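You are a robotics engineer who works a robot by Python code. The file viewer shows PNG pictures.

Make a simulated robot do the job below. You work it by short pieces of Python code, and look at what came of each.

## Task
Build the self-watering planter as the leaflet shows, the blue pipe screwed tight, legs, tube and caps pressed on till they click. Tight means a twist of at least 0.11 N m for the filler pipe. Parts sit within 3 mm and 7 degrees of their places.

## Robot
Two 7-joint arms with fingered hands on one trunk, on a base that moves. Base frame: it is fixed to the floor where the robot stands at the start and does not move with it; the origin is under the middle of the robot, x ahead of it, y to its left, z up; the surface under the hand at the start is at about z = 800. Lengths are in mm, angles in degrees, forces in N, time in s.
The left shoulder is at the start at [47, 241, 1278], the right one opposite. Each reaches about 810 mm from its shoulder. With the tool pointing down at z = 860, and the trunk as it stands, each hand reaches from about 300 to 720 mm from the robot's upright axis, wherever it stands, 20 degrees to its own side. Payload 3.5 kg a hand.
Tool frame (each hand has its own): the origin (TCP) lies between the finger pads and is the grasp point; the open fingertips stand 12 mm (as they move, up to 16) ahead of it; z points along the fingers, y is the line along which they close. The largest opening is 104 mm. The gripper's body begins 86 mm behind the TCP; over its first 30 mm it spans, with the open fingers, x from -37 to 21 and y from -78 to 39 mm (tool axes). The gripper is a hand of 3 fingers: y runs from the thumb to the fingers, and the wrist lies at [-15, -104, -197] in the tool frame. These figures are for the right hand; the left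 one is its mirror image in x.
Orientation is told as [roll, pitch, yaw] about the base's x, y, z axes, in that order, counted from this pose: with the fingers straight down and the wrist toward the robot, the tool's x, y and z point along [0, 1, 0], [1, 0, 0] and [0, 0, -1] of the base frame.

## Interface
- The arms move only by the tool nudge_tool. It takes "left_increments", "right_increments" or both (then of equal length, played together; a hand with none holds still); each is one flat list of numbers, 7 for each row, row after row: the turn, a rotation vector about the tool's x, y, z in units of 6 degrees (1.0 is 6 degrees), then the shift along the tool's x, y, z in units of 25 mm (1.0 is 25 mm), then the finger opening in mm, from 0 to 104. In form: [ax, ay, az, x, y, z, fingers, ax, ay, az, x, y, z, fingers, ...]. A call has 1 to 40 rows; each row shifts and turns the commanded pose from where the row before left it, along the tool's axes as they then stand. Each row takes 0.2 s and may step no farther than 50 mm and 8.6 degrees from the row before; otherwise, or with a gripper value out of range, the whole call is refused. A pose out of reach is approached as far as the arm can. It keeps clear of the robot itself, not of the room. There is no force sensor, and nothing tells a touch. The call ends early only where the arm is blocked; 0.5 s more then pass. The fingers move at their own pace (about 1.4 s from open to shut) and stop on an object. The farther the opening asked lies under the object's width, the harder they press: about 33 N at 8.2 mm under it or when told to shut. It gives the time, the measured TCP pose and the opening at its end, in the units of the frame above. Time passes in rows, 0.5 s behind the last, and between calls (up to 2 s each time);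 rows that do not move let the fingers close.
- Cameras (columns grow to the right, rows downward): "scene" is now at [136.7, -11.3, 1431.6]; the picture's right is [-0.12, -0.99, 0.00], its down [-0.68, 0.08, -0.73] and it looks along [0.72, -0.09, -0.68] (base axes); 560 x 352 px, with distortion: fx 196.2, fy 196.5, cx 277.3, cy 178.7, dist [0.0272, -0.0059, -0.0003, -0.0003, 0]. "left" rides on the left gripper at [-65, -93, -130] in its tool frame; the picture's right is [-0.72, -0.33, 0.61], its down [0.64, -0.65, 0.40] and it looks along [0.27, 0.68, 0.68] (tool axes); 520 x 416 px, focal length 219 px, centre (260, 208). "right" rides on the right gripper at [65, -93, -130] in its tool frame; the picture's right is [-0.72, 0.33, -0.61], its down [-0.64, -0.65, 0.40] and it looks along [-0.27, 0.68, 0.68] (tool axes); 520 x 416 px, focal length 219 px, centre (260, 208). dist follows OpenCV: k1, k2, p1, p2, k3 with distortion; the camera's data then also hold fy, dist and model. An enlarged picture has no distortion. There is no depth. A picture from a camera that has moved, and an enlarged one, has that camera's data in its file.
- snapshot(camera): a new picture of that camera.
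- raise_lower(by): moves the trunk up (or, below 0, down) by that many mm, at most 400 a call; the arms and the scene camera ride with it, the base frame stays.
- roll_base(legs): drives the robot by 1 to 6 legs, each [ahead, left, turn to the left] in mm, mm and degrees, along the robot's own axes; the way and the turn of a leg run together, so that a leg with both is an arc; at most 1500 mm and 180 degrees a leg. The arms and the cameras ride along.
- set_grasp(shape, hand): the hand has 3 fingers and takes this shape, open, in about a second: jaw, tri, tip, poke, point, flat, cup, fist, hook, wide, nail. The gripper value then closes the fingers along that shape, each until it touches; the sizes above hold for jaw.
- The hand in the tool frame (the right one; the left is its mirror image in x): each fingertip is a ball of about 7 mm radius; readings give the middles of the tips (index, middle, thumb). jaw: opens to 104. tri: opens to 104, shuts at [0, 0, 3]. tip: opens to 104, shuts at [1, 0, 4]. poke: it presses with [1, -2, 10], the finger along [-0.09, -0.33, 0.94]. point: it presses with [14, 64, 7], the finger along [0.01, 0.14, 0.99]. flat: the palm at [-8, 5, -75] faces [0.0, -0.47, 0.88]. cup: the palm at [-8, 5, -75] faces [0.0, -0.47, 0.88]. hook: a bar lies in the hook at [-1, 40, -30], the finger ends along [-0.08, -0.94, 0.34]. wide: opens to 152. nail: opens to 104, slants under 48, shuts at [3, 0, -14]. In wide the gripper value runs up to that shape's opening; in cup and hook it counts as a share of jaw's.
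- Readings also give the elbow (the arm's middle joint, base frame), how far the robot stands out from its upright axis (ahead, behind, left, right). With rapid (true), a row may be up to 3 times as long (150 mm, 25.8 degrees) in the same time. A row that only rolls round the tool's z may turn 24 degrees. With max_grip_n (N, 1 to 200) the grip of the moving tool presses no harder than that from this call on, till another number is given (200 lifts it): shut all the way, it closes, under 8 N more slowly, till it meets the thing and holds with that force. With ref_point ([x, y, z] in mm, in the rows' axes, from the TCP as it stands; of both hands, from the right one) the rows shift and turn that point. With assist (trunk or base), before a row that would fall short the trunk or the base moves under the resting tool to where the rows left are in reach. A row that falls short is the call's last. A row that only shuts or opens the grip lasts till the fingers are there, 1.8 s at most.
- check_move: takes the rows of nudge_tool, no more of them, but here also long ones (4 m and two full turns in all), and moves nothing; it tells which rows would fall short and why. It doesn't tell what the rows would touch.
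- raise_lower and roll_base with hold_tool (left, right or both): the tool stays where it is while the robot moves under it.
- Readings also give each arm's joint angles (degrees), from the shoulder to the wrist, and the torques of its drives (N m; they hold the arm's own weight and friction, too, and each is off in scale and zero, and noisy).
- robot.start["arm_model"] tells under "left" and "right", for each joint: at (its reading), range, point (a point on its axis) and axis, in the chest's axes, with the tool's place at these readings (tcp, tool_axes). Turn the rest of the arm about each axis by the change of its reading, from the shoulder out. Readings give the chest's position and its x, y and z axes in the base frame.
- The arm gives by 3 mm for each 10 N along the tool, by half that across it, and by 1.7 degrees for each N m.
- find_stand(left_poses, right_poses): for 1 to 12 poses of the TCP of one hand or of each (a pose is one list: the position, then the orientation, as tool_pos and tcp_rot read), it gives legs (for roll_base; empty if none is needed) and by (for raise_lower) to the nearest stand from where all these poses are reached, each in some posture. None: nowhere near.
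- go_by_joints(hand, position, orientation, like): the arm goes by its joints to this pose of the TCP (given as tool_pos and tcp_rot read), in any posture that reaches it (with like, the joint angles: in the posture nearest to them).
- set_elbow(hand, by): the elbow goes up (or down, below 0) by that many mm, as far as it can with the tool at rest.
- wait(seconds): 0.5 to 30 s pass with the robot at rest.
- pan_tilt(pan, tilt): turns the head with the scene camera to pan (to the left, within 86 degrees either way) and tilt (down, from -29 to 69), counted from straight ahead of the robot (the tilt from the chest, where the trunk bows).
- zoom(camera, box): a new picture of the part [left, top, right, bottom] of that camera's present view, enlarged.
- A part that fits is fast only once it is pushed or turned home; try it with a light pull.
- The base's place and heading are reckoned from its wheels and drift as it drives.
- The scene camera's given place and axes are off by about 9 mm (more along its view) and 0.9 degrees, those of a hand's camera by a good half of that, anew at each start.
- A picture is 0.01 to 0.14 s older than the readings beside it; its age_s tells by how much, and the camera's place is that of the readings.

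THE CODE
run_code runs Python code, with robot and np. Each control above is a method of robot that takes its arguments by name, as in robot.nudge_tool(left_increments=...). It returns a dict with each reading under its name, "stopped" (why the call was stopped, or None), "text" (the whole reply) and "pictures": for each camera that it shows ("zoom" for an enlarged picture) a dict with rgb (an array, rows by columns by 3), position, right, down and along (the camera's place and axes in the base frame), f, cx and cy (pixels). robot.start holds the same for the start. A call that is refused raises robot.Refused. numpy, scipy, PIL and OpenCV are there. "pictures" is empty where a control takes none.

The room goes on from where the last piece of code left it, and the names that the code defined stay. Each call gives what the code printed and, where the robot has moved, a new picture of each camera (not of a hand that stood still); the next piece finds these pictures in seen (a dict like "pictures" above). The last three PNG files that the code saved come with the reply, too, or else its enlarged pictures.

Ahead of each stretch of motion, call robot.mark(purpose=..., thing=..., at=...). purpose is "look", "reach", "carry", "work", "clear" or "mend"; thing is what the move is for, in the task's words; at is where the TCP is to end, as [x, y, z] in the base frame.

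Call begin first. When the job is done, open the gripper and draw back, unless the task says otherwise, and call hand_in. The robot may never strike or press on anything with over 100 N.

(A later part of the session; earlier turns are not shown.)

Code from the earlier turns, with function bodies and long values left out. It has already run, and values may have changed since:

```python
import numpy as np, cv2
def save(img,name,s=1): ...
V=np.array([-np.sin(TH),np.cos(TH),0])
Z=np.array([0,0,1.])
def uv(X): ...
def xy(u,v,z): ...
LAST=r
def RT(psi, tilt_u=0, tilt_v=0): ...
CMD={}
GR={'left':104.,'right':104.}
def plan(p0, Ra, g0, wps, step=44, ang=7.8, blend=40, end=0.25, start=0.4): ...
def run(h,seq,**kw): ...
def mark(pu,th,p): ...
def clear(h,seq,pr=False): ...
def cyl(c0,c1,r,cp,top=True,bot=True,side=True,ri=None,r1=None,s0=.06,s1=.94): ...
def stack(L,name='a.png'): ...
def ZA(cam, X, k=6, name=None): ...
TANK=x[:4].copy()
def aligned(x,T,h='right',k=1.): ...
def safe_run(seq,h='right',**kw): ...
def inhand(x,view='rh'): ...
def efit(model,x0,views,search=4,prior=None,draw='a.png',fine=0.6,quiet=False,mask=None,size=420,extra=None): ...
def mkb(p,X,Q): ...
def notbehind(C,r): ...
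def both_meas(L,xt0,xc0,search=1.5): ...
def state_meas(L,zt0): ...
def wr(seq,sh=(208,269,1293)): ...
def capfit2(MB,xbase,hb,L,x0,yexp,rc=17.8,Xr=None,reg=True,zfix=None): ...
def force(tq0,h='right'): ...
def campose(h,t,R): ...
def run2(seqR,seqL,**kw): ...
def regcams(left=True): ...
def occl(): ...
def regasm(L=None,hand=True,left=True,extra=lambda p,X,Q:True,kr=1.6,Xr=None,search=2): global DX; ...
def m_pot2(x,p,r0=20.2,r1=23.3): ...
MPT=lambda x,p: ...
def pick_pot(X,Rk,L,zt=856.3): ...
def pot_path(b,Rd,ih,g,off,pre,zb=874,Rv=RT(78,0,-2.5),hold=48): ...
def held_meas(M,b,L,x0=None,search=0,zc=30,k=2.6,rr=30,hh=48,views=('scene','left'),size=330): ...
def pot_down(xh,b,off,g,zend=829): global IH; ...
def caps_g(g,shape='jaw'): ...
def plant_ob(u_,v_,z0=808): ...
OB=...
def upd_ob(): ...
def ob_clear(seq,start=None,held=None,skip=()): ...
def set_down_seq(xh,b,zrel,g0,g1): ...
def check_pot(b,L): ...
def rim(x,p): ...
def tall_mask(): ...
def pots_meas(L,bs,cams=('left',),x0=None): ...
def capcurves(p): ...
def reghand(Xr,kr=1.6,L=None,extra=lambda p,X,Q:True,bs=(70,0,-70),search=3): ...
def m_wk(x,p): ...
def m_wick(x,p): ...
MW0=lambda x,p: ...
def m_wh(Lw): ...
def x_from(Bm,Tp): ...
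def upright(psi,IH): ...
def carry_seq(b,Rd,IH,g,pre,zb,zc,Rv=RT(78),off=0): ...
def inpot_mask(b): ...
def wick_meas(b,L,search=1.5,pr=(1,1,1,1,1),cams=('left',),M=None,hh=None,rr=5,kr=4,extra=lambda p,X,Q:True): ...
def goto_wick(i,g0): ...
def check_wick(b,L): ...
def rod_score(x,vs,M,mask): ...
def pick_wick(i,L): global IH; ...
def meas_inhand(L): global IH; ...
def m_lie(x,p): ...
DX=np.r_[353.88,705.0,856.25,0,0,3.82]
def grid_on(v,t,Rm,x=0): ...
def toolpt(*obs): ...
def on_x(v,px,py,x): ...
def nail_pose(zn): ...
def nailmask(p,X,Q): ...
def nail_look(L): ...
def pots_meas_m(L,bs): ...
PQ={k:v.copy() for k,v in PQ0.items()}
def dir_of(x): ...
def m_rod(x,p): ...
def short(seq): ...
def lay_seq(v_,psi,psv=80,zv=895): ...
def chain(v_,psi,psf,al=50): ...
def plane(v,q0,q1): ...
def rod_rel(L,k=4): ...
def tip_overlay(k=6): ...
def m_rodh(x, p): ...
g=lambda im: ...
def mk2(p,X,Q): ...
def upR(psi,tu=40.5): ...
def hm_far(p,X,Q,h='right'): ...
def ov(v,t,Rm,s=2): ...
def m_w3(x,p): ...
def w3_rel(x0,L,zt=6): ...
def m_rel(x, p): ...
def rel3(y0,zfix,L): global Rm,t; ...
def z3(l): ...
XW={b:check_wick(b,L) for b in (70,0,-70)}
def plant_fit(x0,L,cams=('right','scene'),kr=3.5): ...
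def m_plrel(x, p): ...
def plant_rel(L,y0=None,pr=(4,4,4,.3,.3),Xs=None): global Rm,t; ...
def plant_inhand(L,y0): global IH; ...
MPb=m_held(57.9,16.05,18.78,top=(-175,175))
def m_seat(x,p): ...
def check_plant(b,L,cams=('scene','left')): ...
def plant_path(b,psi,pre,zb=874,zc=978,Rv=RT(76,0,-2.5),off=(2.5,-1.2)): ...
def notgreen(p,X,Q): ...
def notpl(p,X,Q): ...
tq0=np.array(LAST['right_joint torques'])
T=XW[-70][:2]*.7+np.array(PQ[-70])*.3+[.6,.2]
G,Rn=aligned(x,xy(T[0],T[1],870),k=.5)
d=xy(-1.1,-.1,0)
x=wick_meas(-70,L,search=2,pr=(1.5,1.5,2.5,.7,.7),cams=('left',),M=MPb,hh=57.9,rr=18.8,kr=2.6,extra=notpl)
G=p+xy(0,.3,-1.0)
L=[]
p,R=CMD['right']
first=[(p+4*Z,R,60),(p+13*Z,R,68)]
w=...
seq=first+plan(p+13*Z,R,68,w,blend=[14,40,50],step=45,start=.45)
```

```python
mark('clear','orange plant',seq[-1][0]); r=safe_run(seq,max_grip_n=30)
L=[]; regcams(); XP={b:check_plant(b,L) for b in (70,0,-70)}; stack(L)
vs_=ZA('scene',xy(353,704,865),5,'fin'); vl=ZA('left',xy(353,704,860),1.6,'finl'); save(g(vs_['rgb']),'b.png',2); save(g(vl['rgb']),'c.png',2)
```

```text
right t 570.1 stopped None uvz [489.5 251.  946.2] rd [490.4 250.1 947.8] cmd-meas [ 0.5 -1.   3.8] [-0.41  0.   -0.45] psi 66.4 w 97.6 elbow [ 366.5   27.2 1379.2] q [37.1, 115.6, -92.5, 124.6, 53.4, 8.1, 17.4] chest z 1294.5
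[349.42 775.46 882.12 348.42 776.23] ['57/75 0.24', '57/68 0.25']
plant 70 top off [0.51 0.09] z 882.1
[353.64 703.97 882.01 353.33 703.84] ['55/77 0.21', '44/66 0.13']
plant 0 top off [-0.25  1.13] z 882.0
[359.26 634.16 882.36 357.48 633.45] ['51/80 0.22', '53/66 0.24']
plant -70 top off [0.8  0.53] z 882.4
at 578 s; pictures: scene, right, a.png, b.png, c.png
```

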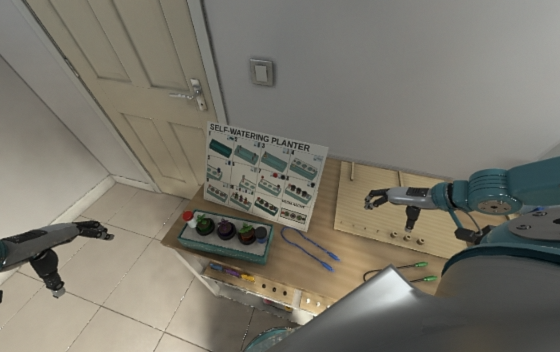

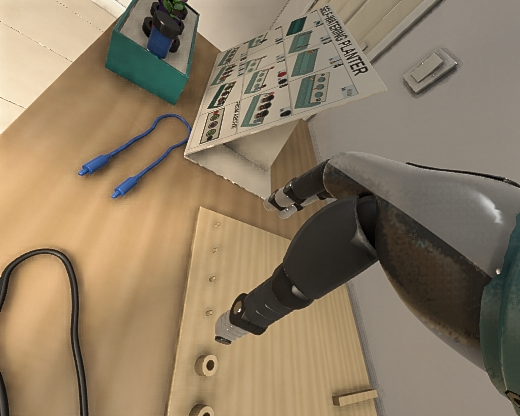

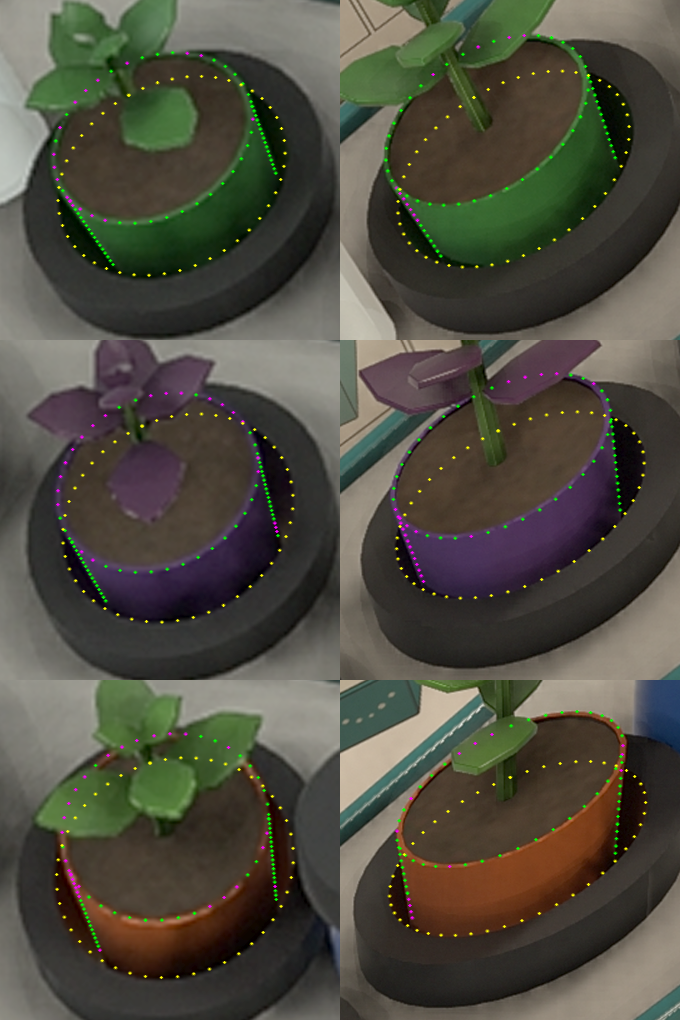

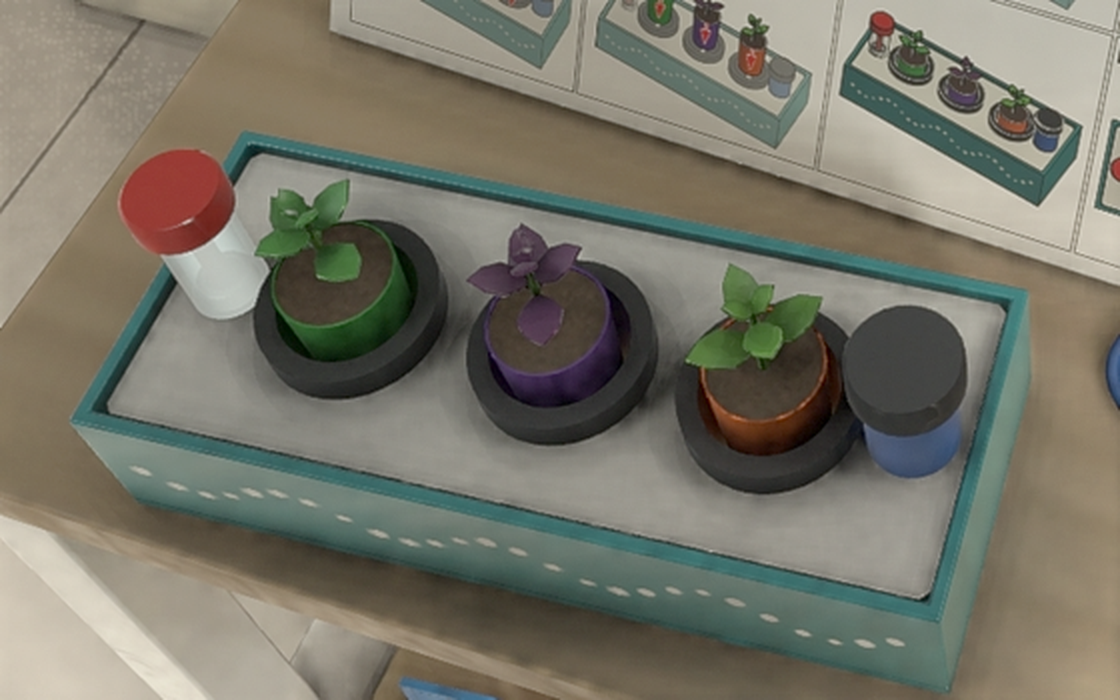

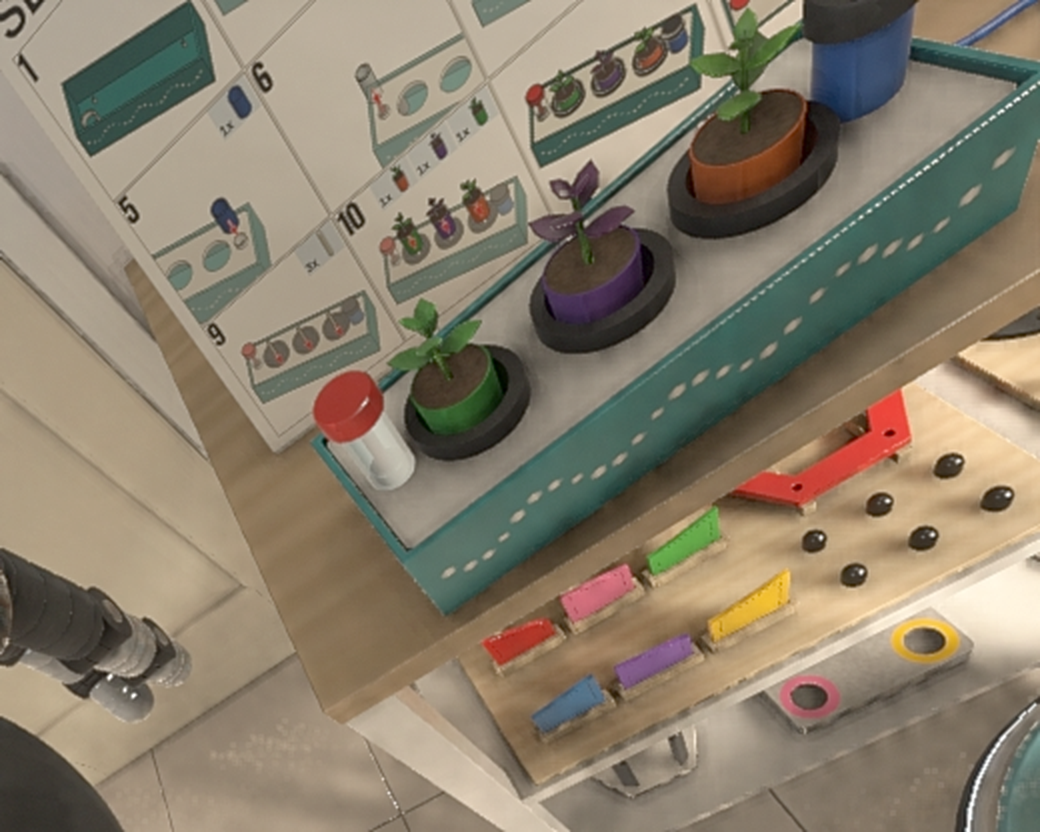

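```python
L=[]
for nm,c,r_,h_ in (('red',(346.4,820.3,914.2),15.2,12),('black',(361.6,589.1,904.5),17.9,12)):
    vs=[ZA(c_,xy(c[0],c[1],c[2]-8),6,c_[0]+'h') for c_ in ('scene','left')]
    m=lambda x,p:cyl(xy(x[0],x[1],x[2]-h_),xy(*x[:3]),r_,p['position'])
    print(nm,end=' '); efit(m,list(c),vs,search=2,prior=[3,3,3],draw=L,size=260)
for b in (70,0,-70):
    vs=[ZA(c_,xy(*PQ[b],866),5,c_[0]+'h') for c_ in ('scene','left')]; oc=tall_mask()
    nb=notbehind(([xy(*PQ[k],868) for k in (70,0,-70)]+[xy(*PQ[k],897) for k in (70,0,-70)],[xy(*PQ[k],882) for k in (70,0,-70)]+[xy(*PQ[k],926) for k in (70,0,-70)]),[19.5]*3+[22]*3)
    xx=efit(lambda x,p:[c+(x[2]-868.25)*Z for c in rim(x[:2],p)],[*PQ[b],868.25],vs,search=1.5,prior=[3,3,2],mask=lambda p,X,Q:oc(p,X,Q)&nb(p,X,Q),draw=L,size=260,quiet=True)
    a=np.radians(DX[3]); nom=np.array(DX[:2])+b*np.array([-np.sin(a),np.cos(a)])
    print('pot',b,xx.round(1),'off hole',(xx[:2]-nom).round(1),'plant off hole',(XP[b][:2]-nom).round(1))
stack([np.concatenate(L[:2],1),np.concatenate(L[2:4],1),L[4]])
z=robot.zoom(camera='scene',box=[160,110,520,300])['pictures']['zoom']['rgb']; save(z,'b.png',2)
```

```text
red [346.98 820.06 914.45] ['51/72 0.21', '54/72 0.18']
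black [361.6  588.56 904.9 ] ['59/72 0.20', '26/31 0.18']
pot 70 [348.5 774.9 868. ] off hole [-5.4  0.7] plant off hole [-4.5  1.3]
pot 0 [353.8 702.8 868.2] off hole [-0.1 -1.4] plant off hole [-0.2 -0.2]
pot -70 [358.  633.8 868.3] off hole [ 4.1 -0.3] plant off hole [5.4 0. ]
at 585 s; pictures: a.png, b.png
```

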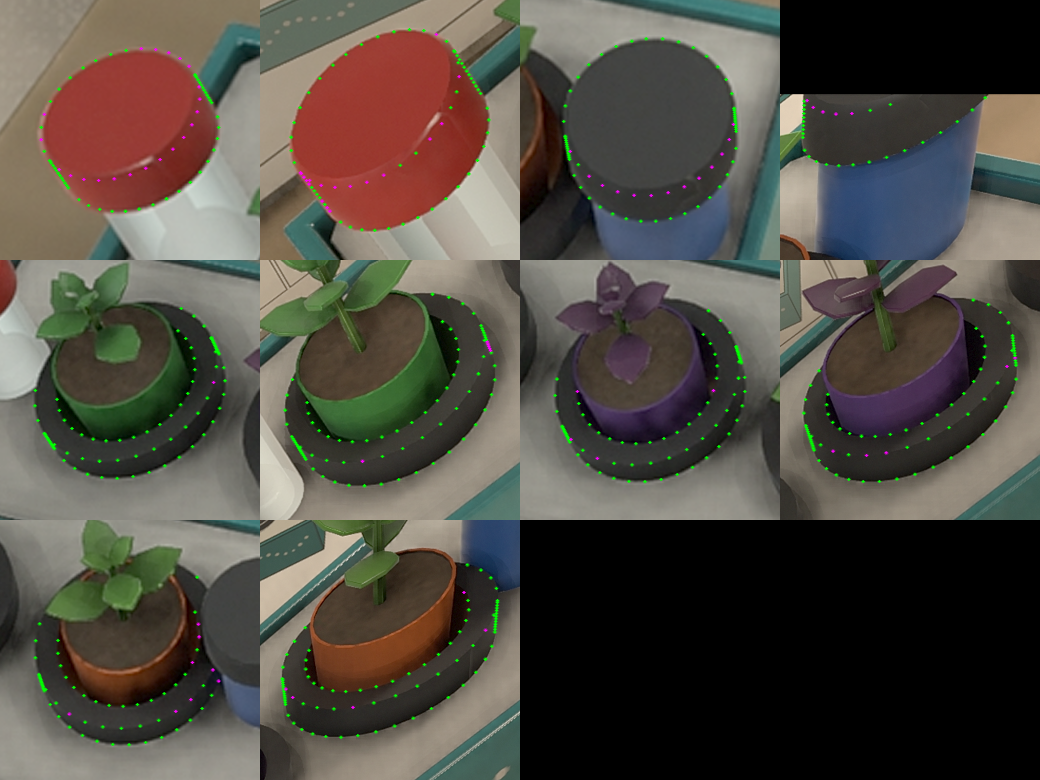

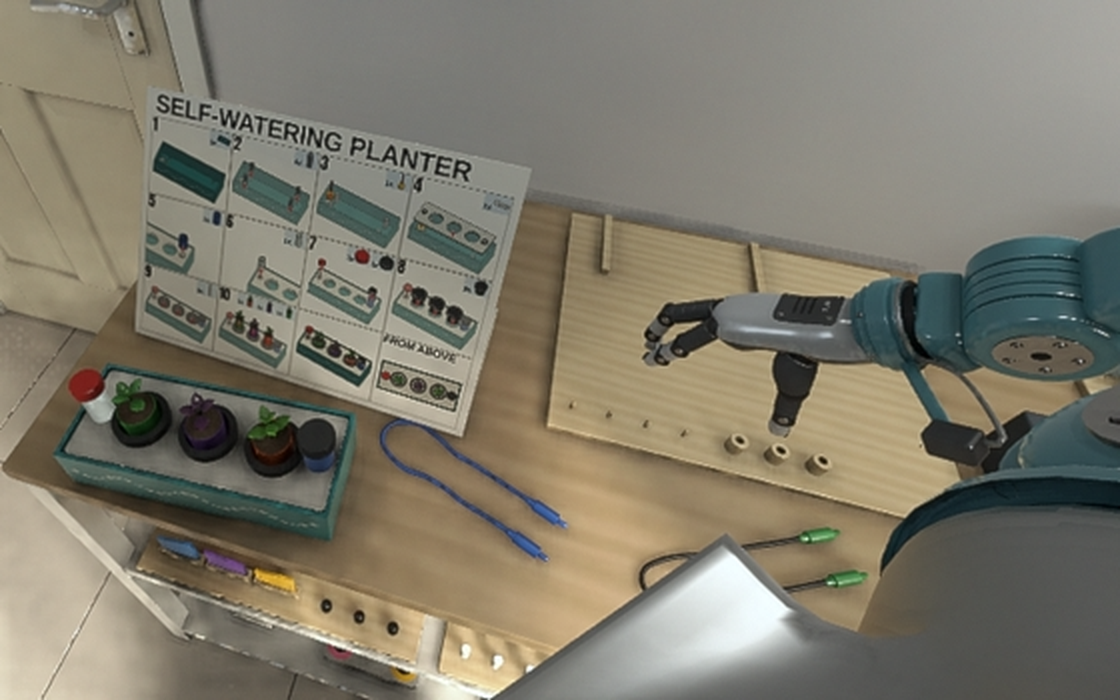

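```python
print(DX,TANK)
yaw=np.degrees(np.arctan2(361.6-346.98,820.06-588.56)); print('deck yaw from the two caps',yaw.round(2))
a=np.radians(3.82)
for b,pp in ((70,(348.5,774.9)),(0,(353.8,702.8)),(-70,(358.0,633.8))):
    nom=np.array(DX[:2])+b*np.array([-np.sin(a),np.cos(a)])
    print(b,'pot off',(np.array(pp)-nom).round(1),'plant off',(XP[b][:2]-nom).round(1))
print(GR,LAST['right_width'],LAST['left_width'])
```

```text
[353.88 704.15 856.25   0.     0.     3.82] [352.92994785 704.11694771 800.           3.70543951]
deck yaw from the two caps 3.61
70 pot off [-0.7  0.9] plant off [0.2 1.5]
0 pot off [-0.1 -1.4] plant off [-0.2 -0.2]
-70 pot off [-0.5 -0.5] plant off [ 0.7 -0.1]
{'left': 104, 'right': 104} 97.6 103.2
at 585 s; pictures: none, as the robot has not moved
```

Request:
hand_in()

```text
Handed in.
```

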